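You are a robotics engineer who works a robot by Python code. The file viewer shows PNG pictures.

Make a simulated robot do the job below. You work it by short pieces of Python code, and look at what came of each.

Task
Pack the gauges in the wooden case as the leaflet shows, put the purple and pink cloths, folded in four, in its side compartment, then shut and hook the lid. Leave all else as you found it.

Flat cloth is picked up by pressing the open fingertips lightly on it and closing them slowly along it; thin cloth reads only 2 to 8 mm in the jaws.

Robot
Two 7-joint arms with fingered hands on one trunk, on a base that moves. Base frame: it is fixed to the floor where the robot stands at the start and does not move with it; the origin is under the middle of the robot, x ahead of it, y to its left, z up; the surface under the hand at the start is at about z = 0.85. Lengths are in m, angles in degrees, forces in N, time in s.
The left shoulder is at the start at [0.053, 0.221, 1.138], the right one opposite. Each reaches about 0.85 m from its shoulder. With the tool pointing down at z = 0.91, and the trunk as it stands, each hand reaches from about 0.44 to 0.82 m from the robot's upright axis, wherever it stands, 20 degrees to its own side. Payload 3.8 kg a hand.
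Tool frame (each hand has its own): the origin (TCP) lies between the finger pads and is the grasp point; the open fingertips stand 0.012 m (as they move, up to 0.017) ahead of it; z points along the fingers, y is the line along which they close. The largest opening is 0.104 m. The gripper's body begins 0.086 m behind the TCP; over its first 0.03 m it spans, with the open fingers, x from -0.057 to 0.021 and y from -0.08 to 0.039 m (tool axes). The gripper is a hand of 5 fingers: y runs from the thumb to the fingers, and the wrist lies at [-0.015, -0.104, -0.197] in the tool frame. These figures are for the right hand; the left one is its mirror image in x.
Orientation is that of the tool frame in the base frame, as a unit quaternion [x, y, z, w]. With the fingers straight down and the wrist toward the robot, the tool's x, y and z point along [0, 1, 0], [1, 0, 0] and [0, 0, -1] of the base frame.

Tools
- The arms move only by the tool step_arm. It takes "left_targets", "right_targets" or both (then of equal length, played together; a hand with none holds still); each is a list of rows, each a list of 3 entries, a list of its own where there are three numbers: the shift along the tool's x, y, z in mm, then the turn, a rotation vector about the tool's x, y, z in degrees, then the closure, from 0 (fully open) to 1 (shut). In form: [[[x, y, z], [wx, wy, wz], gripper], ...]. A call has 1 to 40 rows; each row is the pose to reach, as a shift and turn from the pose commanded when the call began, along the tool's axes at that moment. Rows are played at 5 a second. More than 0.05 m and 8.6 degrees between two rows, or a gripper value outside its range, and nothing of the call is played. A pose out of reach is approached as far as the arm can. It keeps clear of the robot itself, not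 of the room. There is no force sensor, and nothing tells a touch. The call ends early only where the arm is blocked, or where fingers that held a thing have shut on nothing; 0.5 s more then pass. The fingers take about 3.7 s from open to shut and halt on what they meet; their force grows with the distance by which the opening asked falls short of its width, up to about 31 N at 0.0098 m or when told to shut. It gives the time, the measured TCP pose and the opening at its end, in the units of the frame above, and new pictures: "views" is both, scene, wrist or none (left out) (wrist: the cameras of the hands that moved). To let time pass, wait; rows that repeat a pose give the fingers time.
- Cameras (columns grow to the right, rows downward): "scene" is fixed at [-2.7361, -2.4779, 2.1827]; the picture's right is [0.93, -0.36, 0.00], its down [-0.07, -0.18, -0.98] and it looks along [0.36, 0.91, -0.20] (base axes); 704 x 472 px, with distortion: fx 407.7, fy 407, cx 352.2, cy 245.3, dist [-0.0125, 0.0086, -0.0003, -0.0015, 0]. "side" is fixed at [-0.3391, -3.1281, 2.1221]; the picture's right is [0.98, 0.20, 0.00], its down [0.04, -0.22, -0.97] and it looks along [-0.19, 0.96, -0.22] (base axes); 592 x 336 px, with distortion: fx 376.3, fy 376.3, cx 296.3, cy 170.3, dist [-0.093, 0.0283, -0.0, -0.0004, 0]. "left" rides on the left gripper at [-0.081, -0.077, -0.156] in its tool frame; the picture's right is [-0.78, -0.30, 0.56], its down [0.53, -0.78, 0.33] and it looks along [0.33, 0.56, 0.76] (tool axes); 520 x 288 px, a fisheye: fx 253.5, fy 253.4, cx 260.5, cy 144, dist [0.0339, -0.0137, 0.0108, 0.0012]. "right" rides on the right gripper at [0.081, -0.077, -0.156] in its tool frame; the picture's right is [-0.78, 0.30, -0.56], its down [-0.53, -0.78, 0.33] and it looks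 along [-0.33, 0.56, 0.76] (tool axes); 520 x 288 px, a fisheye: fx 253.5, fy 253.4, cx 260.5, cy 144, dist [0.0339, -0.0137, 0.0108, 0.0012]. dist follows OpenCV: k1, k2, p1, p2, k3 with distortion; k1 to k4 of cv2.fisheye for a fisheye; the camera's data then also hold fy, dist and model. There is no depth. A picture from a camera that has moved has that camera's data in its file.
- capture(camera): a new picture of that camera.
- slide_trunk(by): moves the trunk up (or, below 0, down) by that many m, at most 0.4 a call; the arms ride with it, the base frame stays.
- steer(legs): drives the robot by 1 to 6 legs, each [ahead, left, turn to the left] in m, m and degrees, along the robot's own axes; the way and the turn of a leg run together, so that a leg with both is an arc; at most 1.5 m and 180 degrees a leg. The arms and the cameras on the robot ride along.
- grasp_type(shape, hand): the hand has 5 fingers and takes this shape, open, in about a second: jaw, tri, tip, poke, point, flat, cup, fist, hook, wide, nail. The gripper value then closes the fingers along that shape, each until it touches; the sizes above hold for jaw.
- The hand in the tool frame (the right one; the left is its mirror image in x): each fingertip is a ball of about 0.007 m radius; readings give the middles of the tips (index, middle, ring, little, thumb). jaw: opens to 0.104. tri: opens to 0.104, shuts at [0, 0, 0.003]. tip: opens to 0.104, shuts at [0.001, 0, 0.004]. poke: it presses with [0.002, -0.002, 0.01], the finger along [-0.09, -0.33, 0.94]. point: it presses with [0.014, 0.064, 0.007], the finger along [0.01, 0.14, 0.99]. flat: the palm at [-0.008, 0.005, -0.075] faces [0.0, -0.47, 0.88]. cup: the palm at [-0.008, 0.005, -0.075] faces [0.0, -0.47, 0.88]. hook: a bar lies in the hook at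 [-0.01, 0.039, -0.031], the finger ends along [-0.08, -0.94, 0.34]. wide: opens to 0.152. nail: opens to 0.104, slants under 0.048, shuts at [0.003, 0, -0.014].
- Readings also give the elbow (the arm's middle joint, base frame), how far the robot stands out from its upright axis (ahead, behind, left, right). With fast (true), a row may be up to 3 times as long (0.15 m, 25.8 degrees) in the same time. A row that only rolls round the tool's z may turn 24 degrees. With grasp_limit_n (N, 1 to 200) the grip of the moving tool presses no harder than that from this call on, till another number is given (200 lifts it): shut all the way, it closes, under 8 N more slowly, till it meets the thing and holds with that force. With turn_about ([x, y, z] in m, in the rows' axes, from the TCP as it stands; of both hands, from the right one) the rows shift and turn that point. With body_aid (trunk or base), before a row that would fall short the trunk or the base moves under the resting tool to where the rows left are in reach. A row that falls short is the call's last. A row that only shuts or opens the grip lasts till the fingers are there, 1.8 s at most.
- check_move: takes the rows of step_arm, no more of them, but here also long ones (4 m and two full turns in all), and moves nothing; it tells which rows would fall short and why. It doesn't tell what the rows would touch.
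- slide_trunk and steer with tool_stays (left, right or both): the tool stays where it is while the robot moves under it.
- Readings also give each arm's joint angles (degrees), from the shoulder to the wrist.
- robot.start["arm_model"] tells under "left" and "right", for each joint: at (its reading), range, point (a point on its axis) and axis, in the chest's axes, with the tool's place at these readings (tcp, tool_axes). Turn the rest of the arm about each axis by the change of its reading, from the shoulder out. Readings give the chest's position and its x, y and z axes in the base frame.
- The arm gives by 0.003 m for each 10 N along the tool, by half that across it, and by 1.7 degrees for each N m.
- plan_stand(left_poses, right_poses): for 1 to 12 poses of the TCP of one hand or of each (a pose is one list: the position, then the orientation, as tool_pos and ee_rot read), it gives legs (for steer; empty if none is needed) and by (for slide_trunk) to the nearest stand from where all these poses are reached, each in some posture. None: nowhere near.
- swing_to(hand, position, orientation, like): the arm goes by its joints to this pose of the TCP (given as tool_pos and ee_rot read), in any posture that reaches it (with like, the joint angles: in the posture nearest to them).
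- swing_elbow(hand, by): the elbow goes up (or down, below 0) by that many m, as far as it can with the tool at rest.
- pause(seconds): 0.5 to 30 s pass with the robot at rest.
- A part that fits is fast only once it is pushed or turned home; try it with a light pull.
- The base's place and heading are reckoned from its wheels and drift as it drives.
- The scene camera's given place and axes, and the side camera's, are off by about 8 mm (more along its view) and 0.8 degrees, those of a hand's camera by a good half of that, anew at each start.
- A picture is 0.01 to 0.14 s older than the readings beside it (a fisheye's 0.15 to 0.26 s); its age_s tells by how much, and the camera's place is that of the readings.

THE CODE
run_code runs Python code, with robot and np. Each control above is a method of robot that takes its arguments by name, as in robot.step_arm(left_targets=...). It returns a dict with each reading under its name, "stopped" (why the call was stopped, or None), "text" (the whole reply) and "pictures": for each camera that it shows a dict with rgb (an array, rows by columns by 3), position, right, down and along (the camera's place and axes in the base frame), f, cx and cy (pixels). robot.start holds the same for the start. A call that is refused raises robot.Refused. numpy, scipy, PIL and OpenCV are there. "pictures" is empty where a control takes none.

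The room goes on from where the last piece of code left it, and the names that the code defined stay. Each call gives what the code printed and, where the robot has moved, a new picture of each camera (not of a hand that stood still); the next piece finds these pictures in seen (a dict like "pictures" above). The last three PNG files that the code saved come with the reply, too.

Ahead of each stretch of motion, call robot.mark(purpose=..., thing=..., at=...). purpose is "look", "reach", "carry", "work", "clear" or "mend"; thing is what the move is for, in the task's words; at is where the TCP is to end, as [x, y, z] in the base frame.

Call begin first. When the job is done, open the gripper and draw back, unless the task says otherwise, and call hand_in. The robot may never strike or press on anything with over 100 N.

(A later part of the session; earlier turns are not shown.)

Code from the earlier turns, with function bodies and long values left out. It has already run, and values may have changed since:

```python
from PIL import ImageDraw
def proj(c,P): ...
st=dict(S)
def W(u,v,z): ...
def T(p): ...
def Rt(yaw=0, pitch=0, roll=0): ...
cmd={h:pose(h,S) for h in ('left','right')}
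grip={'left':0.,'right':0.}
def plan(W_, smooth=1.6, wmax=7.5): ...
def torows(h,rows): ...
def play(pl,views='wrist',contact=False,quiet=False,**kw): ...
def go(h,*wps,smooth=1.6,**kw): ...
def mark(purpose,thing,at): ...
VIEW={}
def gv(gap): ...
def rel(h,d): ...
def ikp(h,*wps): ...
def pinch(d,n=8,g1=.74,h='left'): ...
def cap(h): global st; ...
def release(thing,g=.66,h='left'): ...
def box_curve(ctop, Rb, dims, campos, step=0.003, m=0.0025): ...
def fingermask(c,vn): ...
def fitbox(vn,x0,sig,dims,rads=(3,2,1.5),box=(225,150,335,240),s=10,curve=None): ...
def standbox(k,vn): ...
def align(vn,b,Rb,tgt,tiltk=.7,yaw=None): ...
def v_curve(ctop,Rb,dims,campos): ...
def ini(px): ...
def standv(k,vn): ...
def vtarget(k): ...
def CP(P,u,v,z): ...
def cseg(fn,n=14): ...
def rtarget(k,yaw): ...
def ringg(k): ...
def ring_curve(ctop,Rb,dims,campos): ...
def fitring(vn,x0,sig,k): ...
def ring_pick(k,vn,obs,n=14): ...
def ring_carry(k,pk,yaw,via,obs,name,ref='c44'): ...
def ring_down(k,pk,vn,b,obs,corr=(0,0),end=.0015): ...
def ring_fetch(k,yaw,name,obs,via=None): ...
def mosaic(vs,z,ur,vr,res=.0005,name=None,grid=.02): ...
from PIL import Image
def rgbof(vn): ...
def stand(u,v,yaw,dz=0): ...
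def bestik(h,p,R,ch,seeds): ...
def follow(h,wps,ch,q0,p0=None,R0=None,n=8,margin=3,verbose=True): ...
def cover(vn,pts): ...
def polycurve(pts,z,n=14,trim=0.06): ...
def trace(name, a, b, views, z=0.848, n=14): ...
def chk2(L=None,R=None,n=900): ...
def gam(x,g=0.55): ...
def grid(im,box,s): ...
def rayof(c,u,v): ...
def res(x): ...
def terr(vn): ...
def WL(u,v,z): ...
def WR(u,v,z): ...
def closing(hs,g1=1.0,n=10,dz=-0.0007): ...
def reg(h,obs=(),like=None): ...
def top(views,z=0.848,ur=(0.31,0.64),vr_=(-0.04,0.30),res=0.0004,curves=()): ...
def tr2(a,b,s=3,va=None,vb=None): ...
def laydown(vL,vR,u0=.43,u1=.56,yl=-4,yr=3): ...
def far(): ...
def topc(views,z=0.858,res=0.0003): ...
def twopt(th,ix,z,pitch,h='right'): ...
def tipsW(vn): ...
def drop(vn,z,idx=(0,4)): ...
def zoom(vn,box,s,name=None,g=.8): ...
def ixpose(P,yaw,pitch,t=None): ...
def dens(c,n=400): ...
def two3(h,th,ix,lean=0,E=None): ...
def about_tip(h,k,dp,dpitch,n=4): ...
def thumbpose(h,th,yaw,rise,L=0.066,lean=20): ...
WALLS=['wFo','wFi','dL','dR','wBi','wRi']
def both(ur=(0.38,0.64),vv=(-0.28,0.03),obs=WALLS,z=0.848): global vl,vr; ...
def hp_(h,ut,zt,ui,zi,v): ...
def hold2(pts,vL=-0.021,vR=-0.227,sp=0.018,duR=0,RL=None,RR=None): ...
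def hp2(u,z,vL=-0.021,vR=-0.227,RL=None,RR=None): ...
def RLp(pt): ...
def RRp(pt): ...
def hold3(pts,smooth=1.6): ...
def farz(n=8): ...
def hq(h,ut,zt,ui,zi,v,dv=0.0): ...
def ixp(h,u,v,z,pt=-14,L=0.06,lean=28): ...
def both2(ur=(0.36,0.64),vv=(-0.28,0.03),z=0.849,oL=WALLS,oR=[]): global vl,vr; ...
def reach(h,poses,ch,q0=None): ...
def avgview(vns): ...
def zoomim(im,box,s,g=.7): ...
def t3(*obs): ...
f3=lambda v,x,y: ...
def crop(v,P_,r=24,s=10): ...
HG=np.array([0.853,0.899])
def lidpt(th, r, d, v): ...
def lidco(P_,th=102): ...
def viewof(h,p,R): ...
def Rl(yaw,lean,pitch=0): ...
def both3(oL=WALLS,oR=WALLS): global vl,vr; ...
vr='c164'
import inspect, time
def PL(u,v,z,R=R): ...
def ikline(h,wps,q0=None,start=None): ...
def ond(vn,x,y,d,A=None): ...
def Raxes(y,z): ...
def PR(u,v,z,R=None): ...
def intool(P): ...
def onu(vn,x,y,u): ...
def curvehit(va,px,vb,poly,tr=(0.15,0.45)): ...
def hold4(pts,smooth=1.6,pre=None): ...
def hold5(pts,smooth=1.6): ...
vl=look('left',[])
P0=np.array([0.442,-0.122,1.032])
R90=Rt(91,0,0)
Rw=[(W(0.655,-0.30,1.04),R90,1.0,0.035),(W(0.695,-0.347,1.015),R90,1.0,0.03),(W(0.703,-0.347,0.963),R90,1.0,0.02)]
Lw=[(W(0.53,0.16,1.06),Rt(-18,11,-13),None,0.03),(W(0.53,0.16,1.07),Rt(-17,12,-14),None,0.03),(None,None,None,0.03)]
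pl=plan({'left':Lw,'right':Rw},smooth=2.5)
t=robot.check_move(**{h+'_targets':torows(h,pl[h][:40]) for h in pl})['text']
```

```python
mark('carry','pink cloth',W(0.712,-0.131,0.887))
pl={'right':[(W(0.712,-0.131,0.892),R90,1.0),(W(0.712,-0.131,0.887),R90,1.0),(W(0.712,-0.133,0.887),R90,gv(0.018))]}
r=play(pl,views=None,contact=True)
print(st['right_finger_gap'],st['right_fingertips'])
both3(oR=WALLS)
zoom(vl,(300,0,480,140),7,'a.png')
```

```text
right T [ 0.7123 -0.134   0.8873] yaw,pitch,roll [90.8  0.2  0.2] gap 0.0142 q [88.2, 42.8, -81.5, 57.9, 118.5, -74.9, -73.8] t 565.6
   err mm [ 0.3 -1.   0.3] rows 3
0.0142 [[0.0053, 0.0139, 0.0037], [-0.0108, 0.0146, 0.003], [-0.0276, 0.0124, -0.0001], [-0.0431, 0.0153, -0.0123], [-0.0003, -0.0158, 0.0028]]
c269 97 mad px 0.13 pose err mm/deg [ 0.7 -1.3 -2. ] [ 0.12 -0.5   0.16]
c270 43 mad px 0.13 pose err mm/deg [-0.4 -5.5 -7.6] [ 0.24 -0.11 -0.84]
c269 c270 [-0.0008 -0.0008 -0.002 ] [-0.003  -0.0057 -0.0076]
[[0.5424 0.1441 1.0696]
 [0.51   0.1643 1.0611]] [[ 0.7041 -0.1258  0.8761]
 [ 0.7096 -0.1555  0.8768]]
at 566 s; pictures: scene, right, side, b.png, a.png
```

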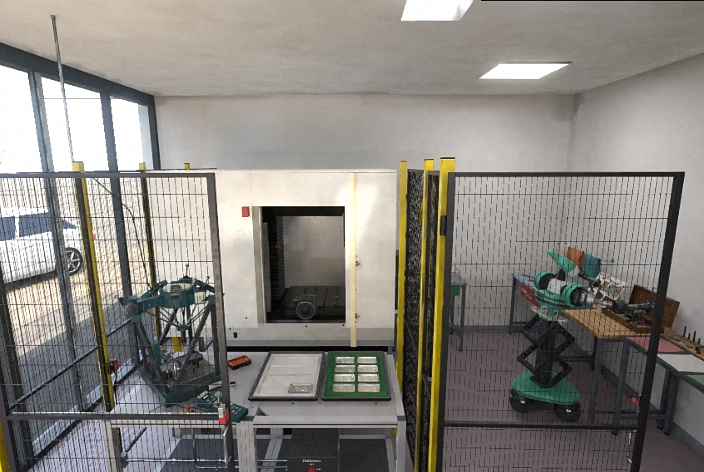

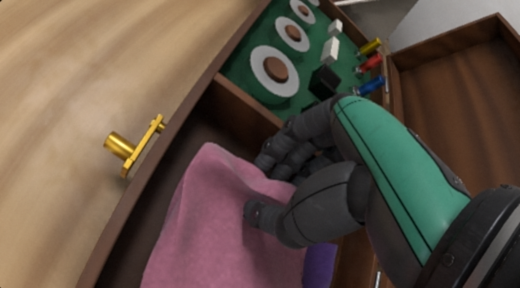

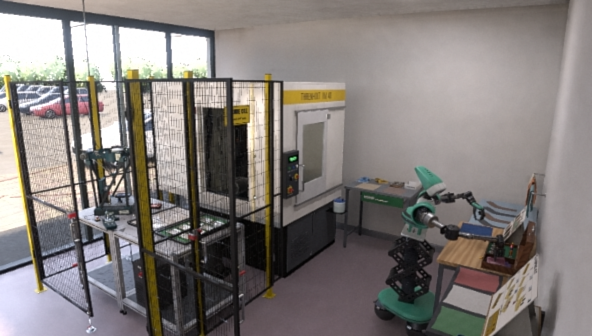

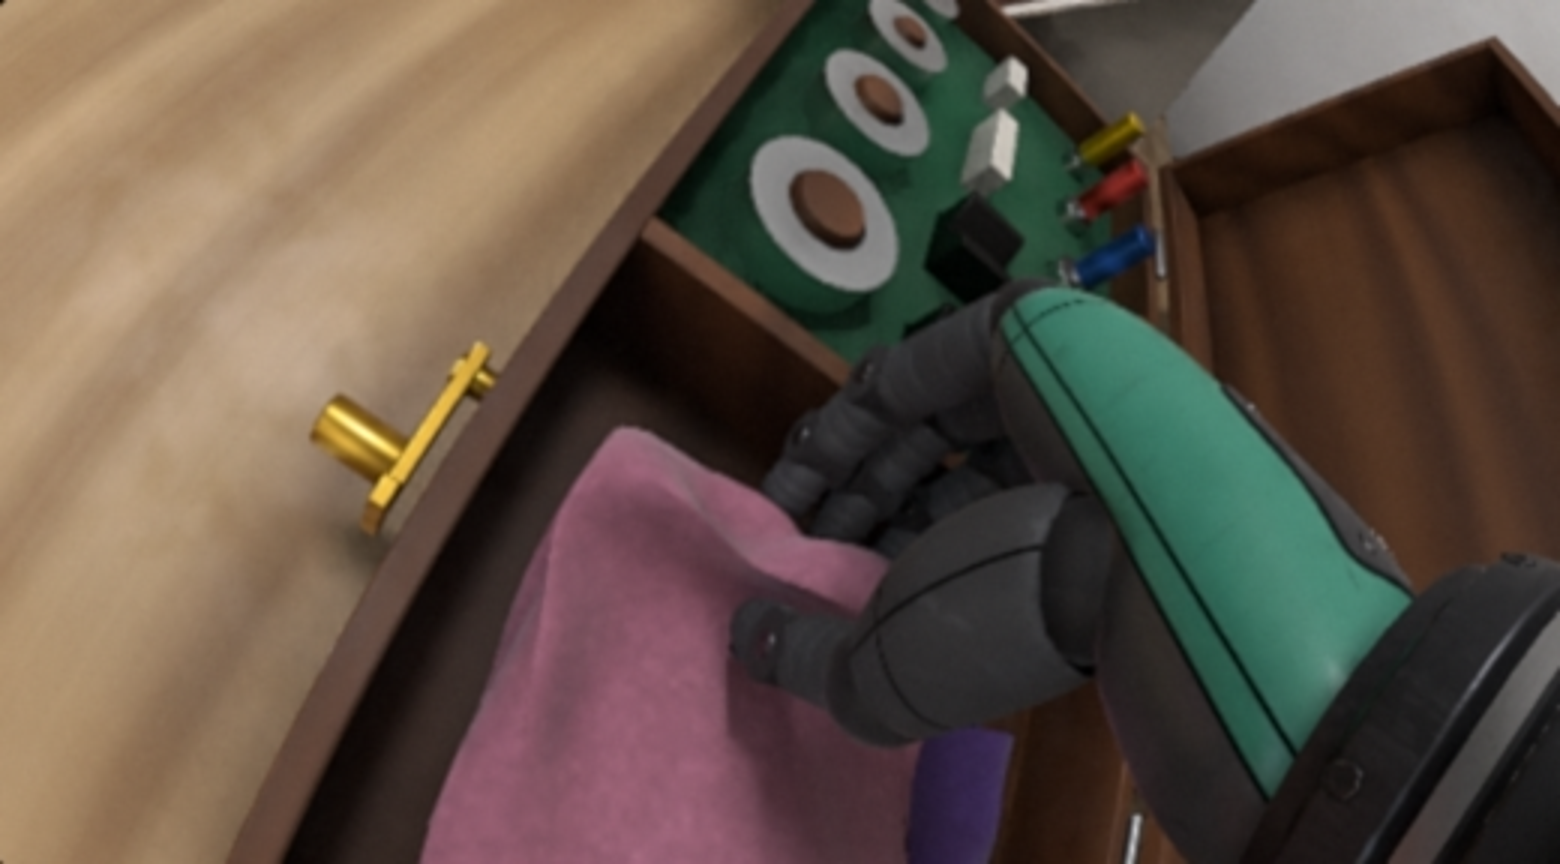

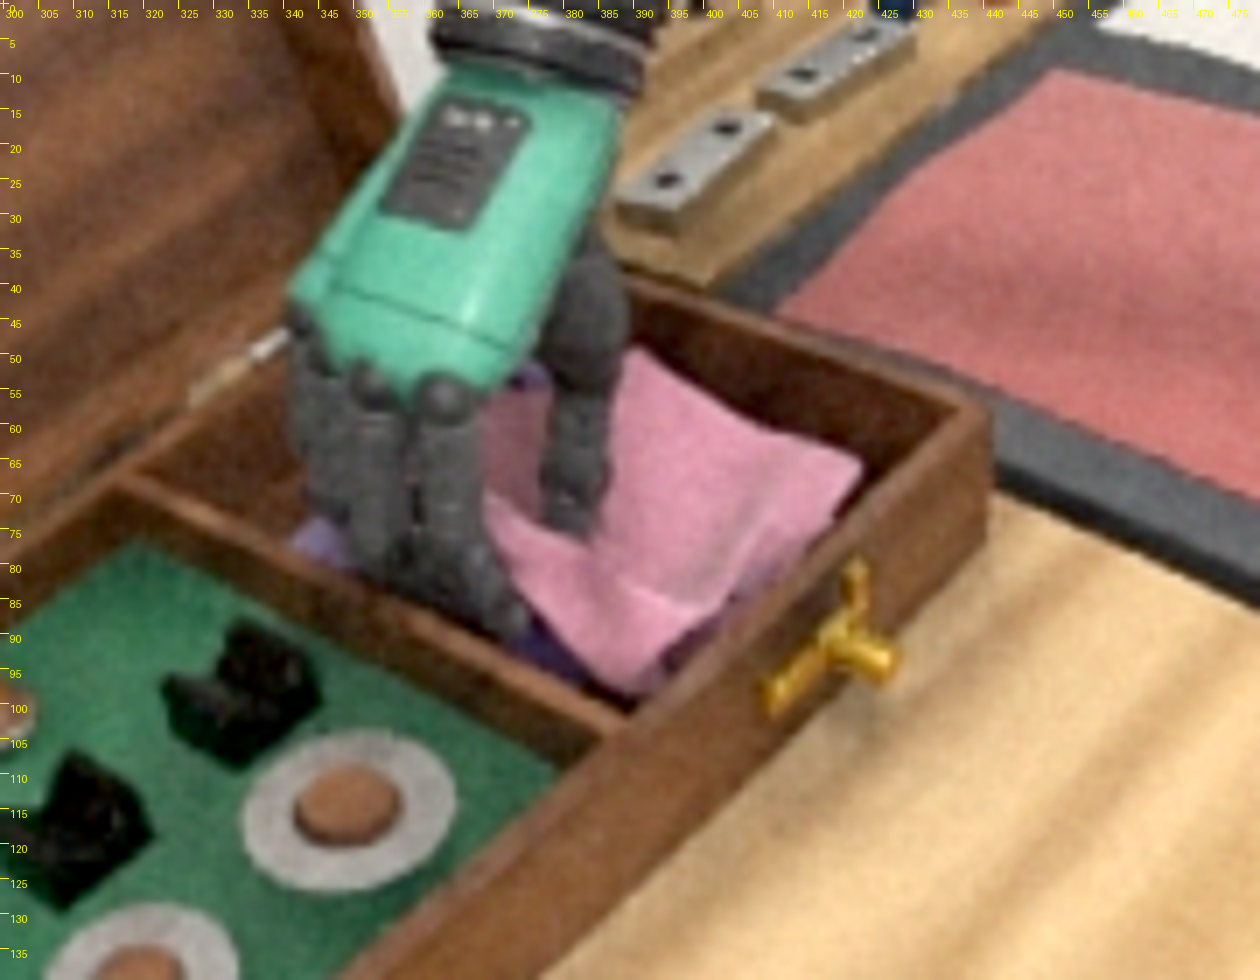

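```python
mark('clear','pink cloth',W(0.70,-0.115,1.0))
g=grip['right']
r=go('right',(W(0.712,-0.128,0.903),R90,g,0.008),(W(0.712,-0.114,0.925),R90,g,0.012),(W(0.715,-0.115,1.0),Rt(60,8,0),g,0.03),views=None)
time.sleep(.8)
both2(ur=(0.61,0.86),vv=(-0.29,-0.08),z=0.868,oR=WALLS)
zoom(vl,(300,0,480,140),7,'a.png')
```

```text
right T [ 0.716  -0.1157  1.0012] yaw,pitch,roll [60.1  7.8 -0.1] gap 0.02 q [99.0, 56.7, -84.0, 83.0, 111.0, -56.5, -31.3] t 568.5
   err mm [ 1.  -0.7  1.2] rows 11
c271 100 mad px 0.14 pose err mm/deg [ 0.2 -1.3 -2. ] [ 0.1  -0.53  0.17]
c272 71 mad px 0.21 pose err mm/deg [-0.6 -6.7 -7.4] [ 0.18 -0.14 -0.54]
c271 c272 [-0.0013 -0.0008 -0.002 ] [-0.0031 -0.0069 -0.0074]
[[ 0.7175 -0.105   0.9915]
 [ 0.7043 -0.1373  0.9891]]
at 569 s; pictures: scene, right, side, b.png, c.png, a.png
```

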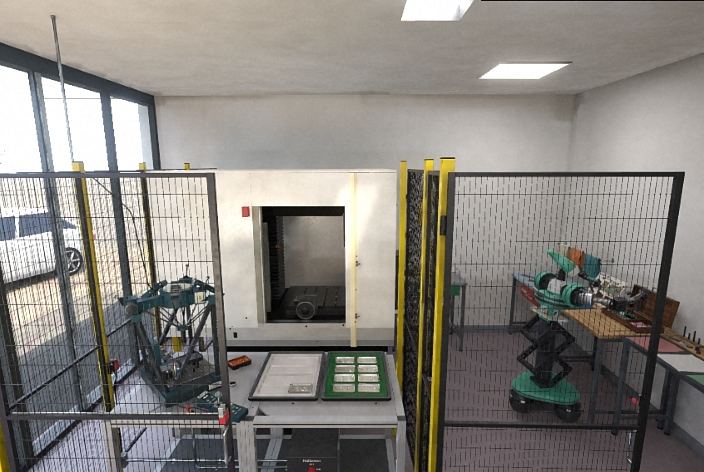

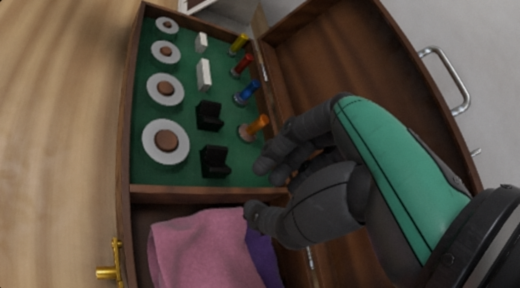

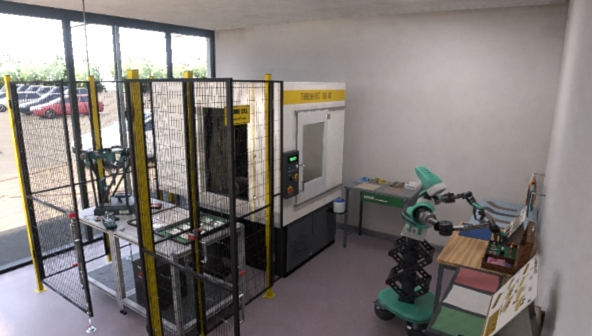

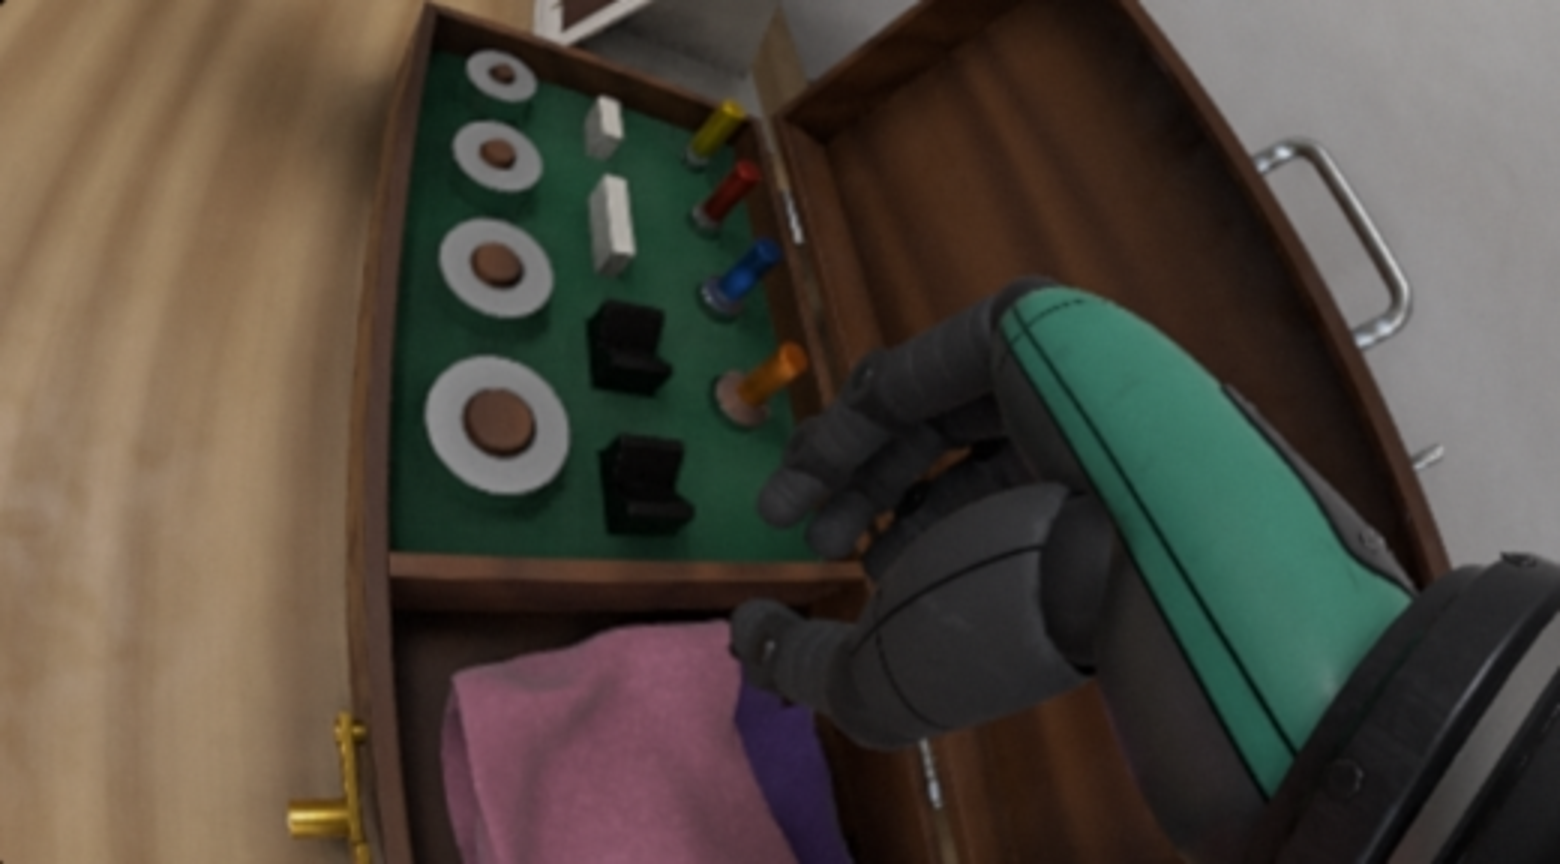

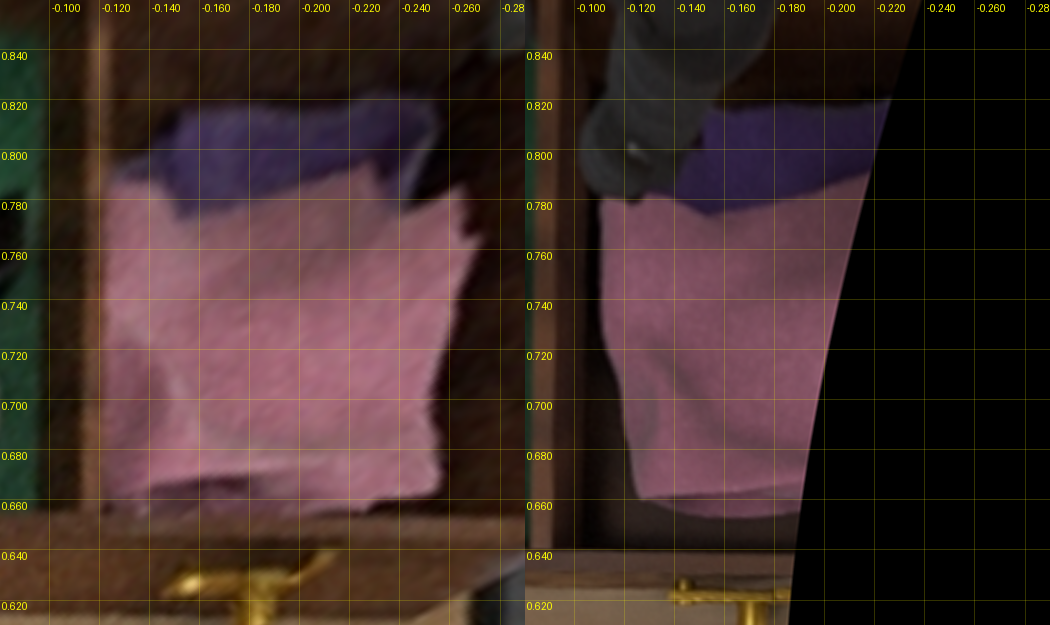

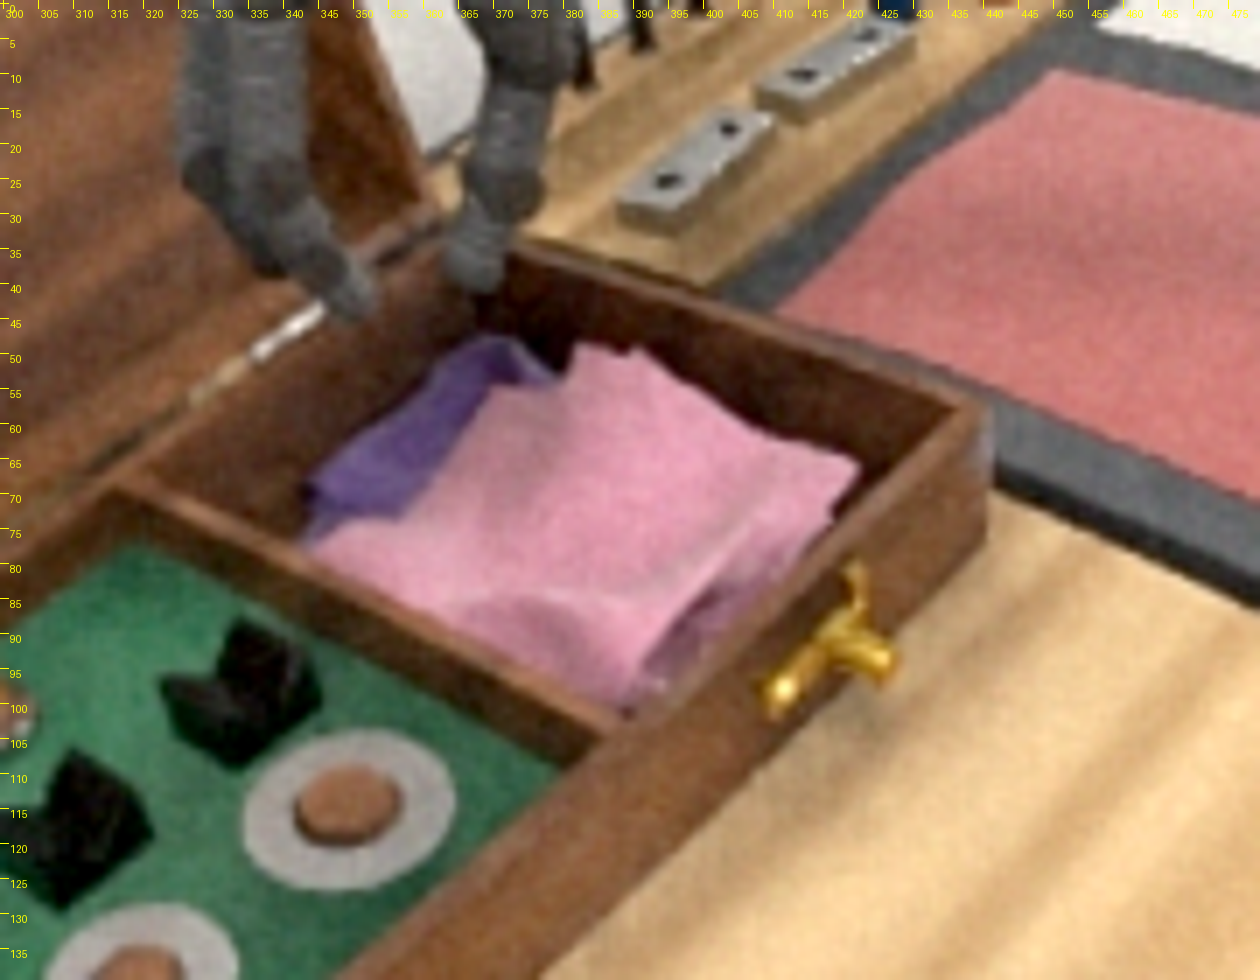

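```python
A1_=zoom('c272',(405,35,495,165),7);A2_=zoom('c266',(455,30,505,100),13)
Image.fromarray(np.hstack([np.array(A1_),np.array(A2_)])).save('a.png')
A1_=zoom('c194',(190,8,280,52),14);A2_=zoom('c232',(305,10,395,75),14)
Image.fromarray(np.vstack([np.array(A1_),np.array(A2_)])).save('b.png')
print(HG)
```

```text
[0.853 0.899]
at 569 s; pictures: a.png, b.png
```

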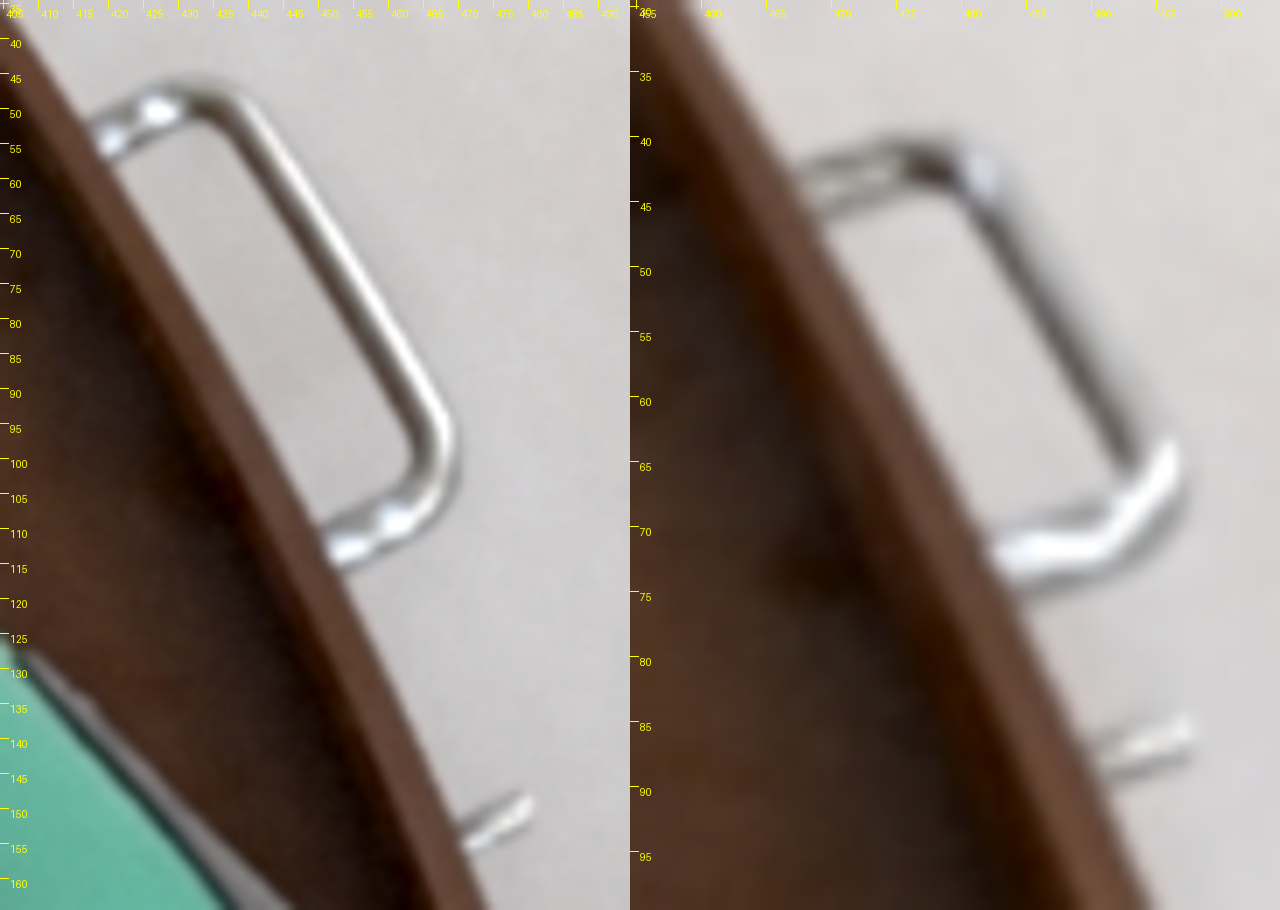

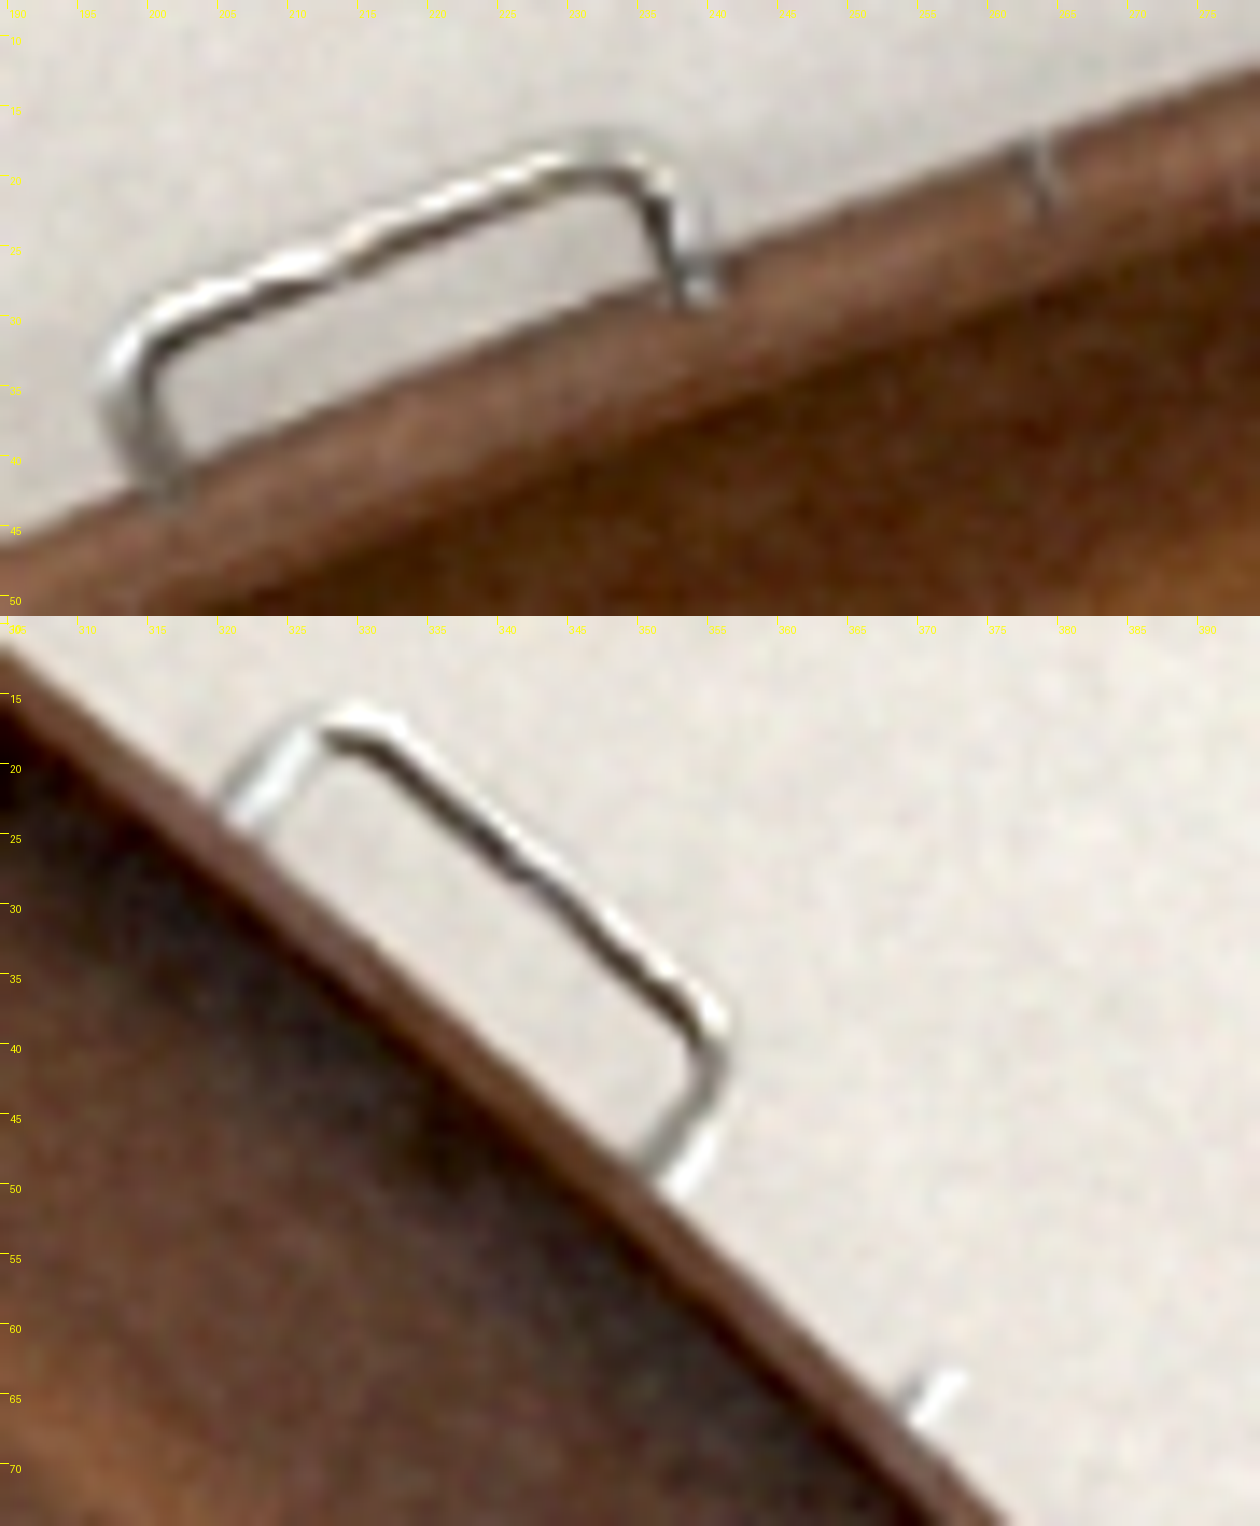

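```python
HL=t3(('c272',435.6,46.4),('c266',479.5,41.3),('c194',197.9,32.4),('c232',328.4,15.0))
HR=t3(('c272',471.9,103.1),('c266',497.6,69.7),('c194',235.8,17.3),('c232',357.9,40.5))
PT=t3(('c272',479.9,149.2),('c266',497.7,86.0),('c194',263.3,17.5),('c232',372.4,63.7))
print(HL,HR,PT)
for nm,P in (('HL',HL),('HR',HR),('PT',PT)): print(nm,lidco(P[0]))
LR=t3(f3('c186',917,44),f3('c232',1225,322),f3('c228',977,24),f3('c187',1022,92),f3('c229',1002,153));print('lid right rim corner',LR,lidco(LR[0]))
LL=t3(f3('c194',388,252),f3('c268',1481,53),f3('c195',432,17),f3('c240',308,190),f3('c250',120,343));print('lid left rim corner',LL,lidco(LL[0]))
# hinge barrels
print('hingeR',t3(f3('c194',918,286),f3('c195',945,197),f3('c187',722,222),f3('c186',675,272),f3('c272',930,772),f3('c243',524,219)))
print('hingeL',t3(f3('c186',245,165),f3('c195',598,231),f3('c272',793,217),f3('c243',86,206),f3('c228',366,157)))
zoom('c270',(90,100,190,190),10,'a.png');zoom('c249',(215,10,295,70),14,'b.png');zoom('c269',(180,0,260,40),12,'c.png')
```

```text
(array([0.9208, 0.0038, 1.1428]), np.float64(1.2)) (array([ 0.9202, -0.0849,  1.1438]), np.float64(1.4)) (array([ 0.899 , -0.1398,  1.1293]), np.float64(1.4))
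HL [0.2524 0.015 ]
HR [0.2535 0.0155]
PT [ 0.2351 -0.0015]
lid right rim corner (array([ 0.8953, -0.2759,  1.1154]), np.float64(1.9)) [ 0.2212 -0.0004]
lid left rim corner (array([0.8904, 0.1927, 1.117 ]), np.float64(1.3)) [ 0.2204 -0.0119]
hingeR (array([ 0.848 , -0.1899,  0.8983]), np.float64(2.2))
hingeL (array([0.8522, 0.1106, 0.8973]), np.float64(2.7))
at 569 s; pictures: a.png, b.png, c.png
```

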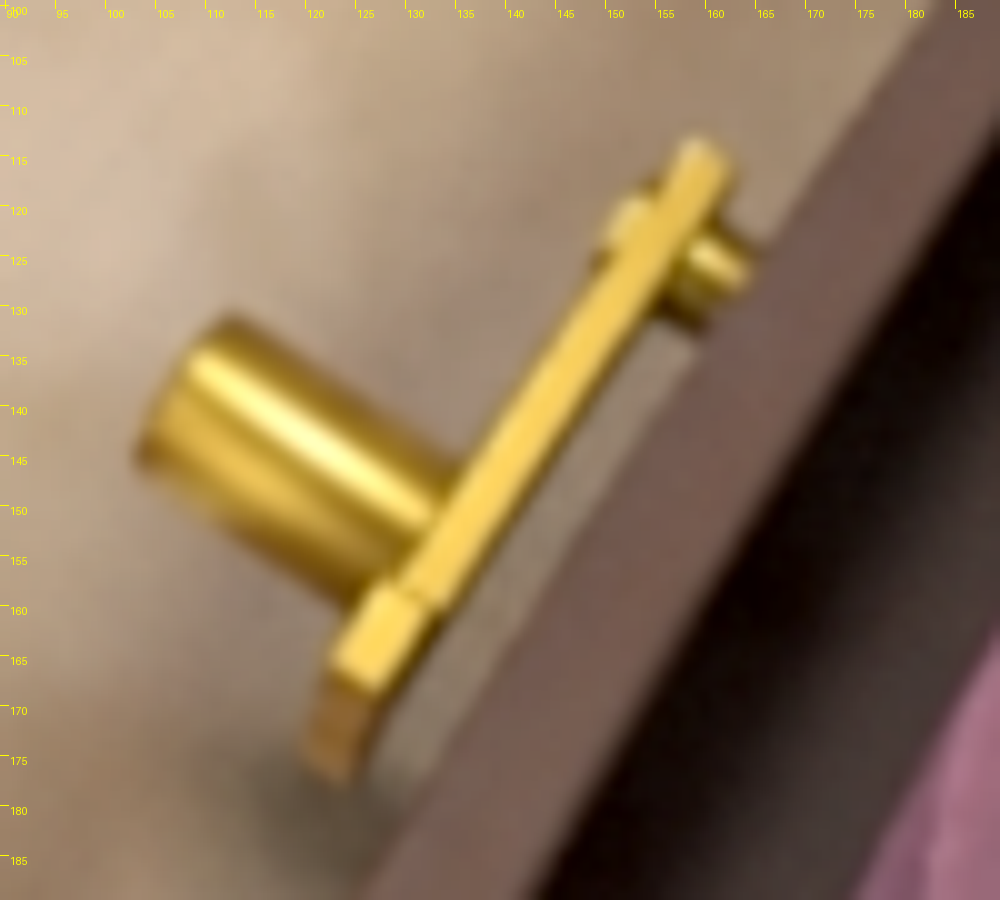

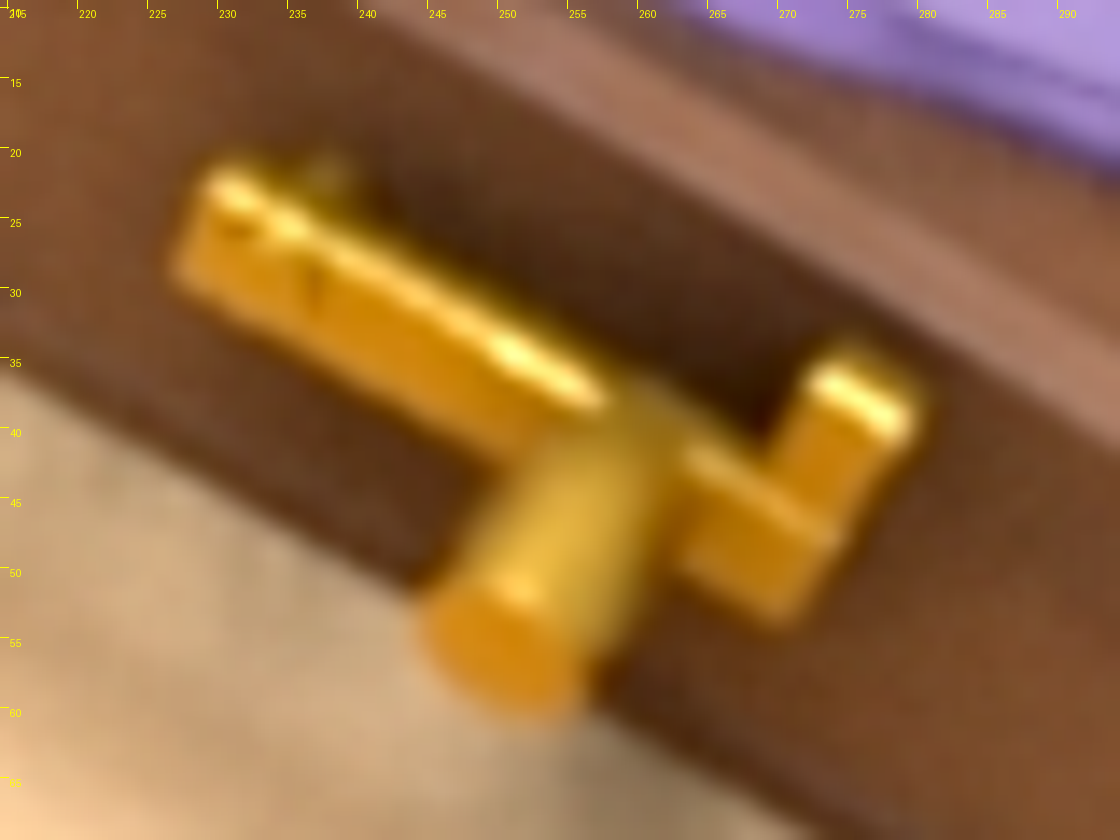

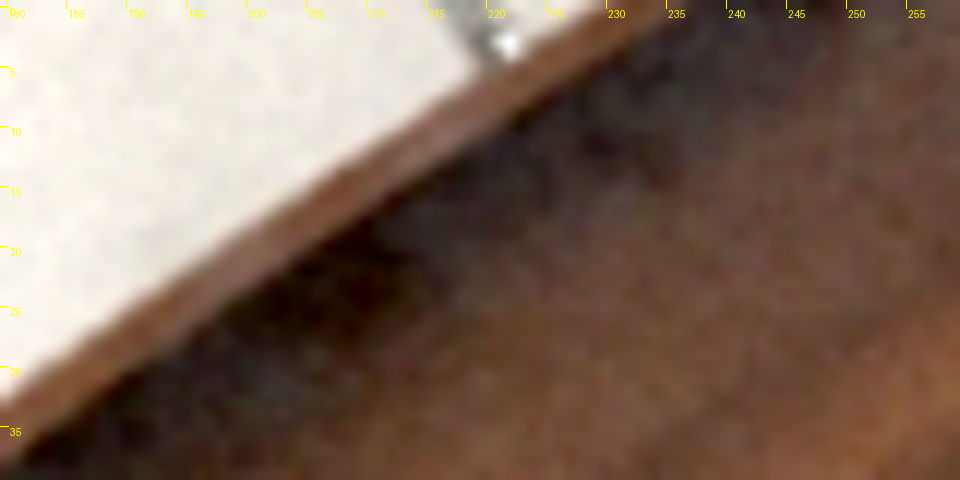

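```python
pts=[(0.655,-0.11),(0.81,-0.11),(0.81,-0.26),(0.655,-0.26)]
ims=[]
for p,Rr in (((0.74,-0.13,1.10),Rt(0,10,0)),((0.76,-0.16,1.12),Rt(-10,5,0)),((0.78,-0.11,1.15),Rt(0,10,0)),((0.72,-0.17,1.09),Rt(0,10,0))):
    c=viewof('right',W(*p),Rr);I=Image.fromarray(VIEW[vr]['rgb']);d=ImageDraw.Draw(I)
    d.polygon([tuple(proj(c,W(u,v,0.875))) for u,v in pts],outline='yellow')
    d.line([tuple(proj(c,W(*HL[0]))),tuple(proj(c,W(*HR[0])))],fill='red',width=2)
    ims.append(np.array(I));print(p,ikline('right',[(W(*p),Rr)]))
Image.fromarray(np.vstack([np.hstack(ims[:2]),np.hstack(ims[2:])])).save('a.png')
```

```text
(0.74, -0.13, 1.1) (np.float64(0.0), [116, 52, -91, 95, 65, -73, 54])
(0.76, -0.16, 1.12) (np.float64(0.0), [120, 47, -93, 83, 69, -79, 54])
(0.78, -0.11, 1.15) (np.float64(0.0), [121, 41, -92, 78, 70, -72, 47])
(0.72, -0.17, 1.09) (np.float64(0.0), [115, 61, -89, 102, 65, -72, 52])
at 569 s; pictures: a.png
```

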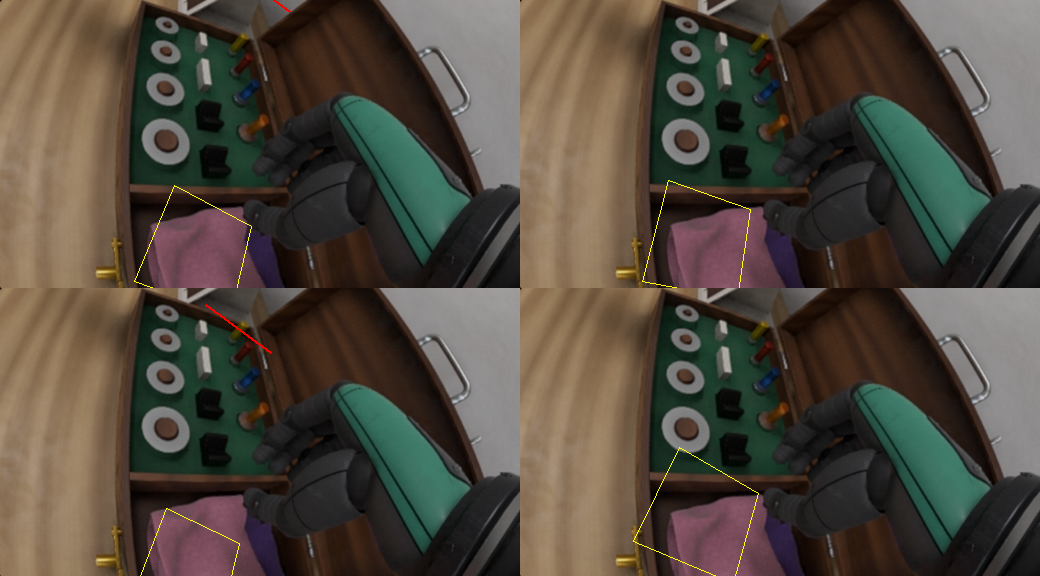

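```python
mark('reach','lid handle',W(0.92,-0.03,1.145))
r=go('right',(W(0.742,-0.138,1.11),Rt(0,8,0),gv(0.024),0.03),views=None,smooth=2)
both2(ur=(0.61,0.86),vv=(-0.29,-0.08),z=0.875,oR=WALLS)
zoom(vr,(125,170,270,288),8,'a.png')
```

```text
right T [ 0.7421 -0.1392  1.1082] yaw,pitch,roll [-0.4  8.1  0.2] gap 0.0248 q [119.7, 51.6, -93.6, 91.9, 69.5, -72.9, 51.2] t 571.2
   err mm [ 0.1 -1.2 -1.8] rows 11
c273 103 mad px 0.14 pose err mm/deg [ 0.9 -1.2 -1.7] [ 0.07 -0.49  0.23]
c274 66 mad px 0.16 pose err mm/deg [-0.3 -7.  -3.5] [ 0.18 -0.32 -0.22]
c273 c274 [-0.0006 -0.0007 -0.0017] [-0.003  -0.0073 -0.0035]
[[ 0.7578 -0.1414  1.1037]
 [ 0.7191 -0.1464  1.0989]]
at 571 s; pictures: scene, right, side, b.png, c.png, a.png
```

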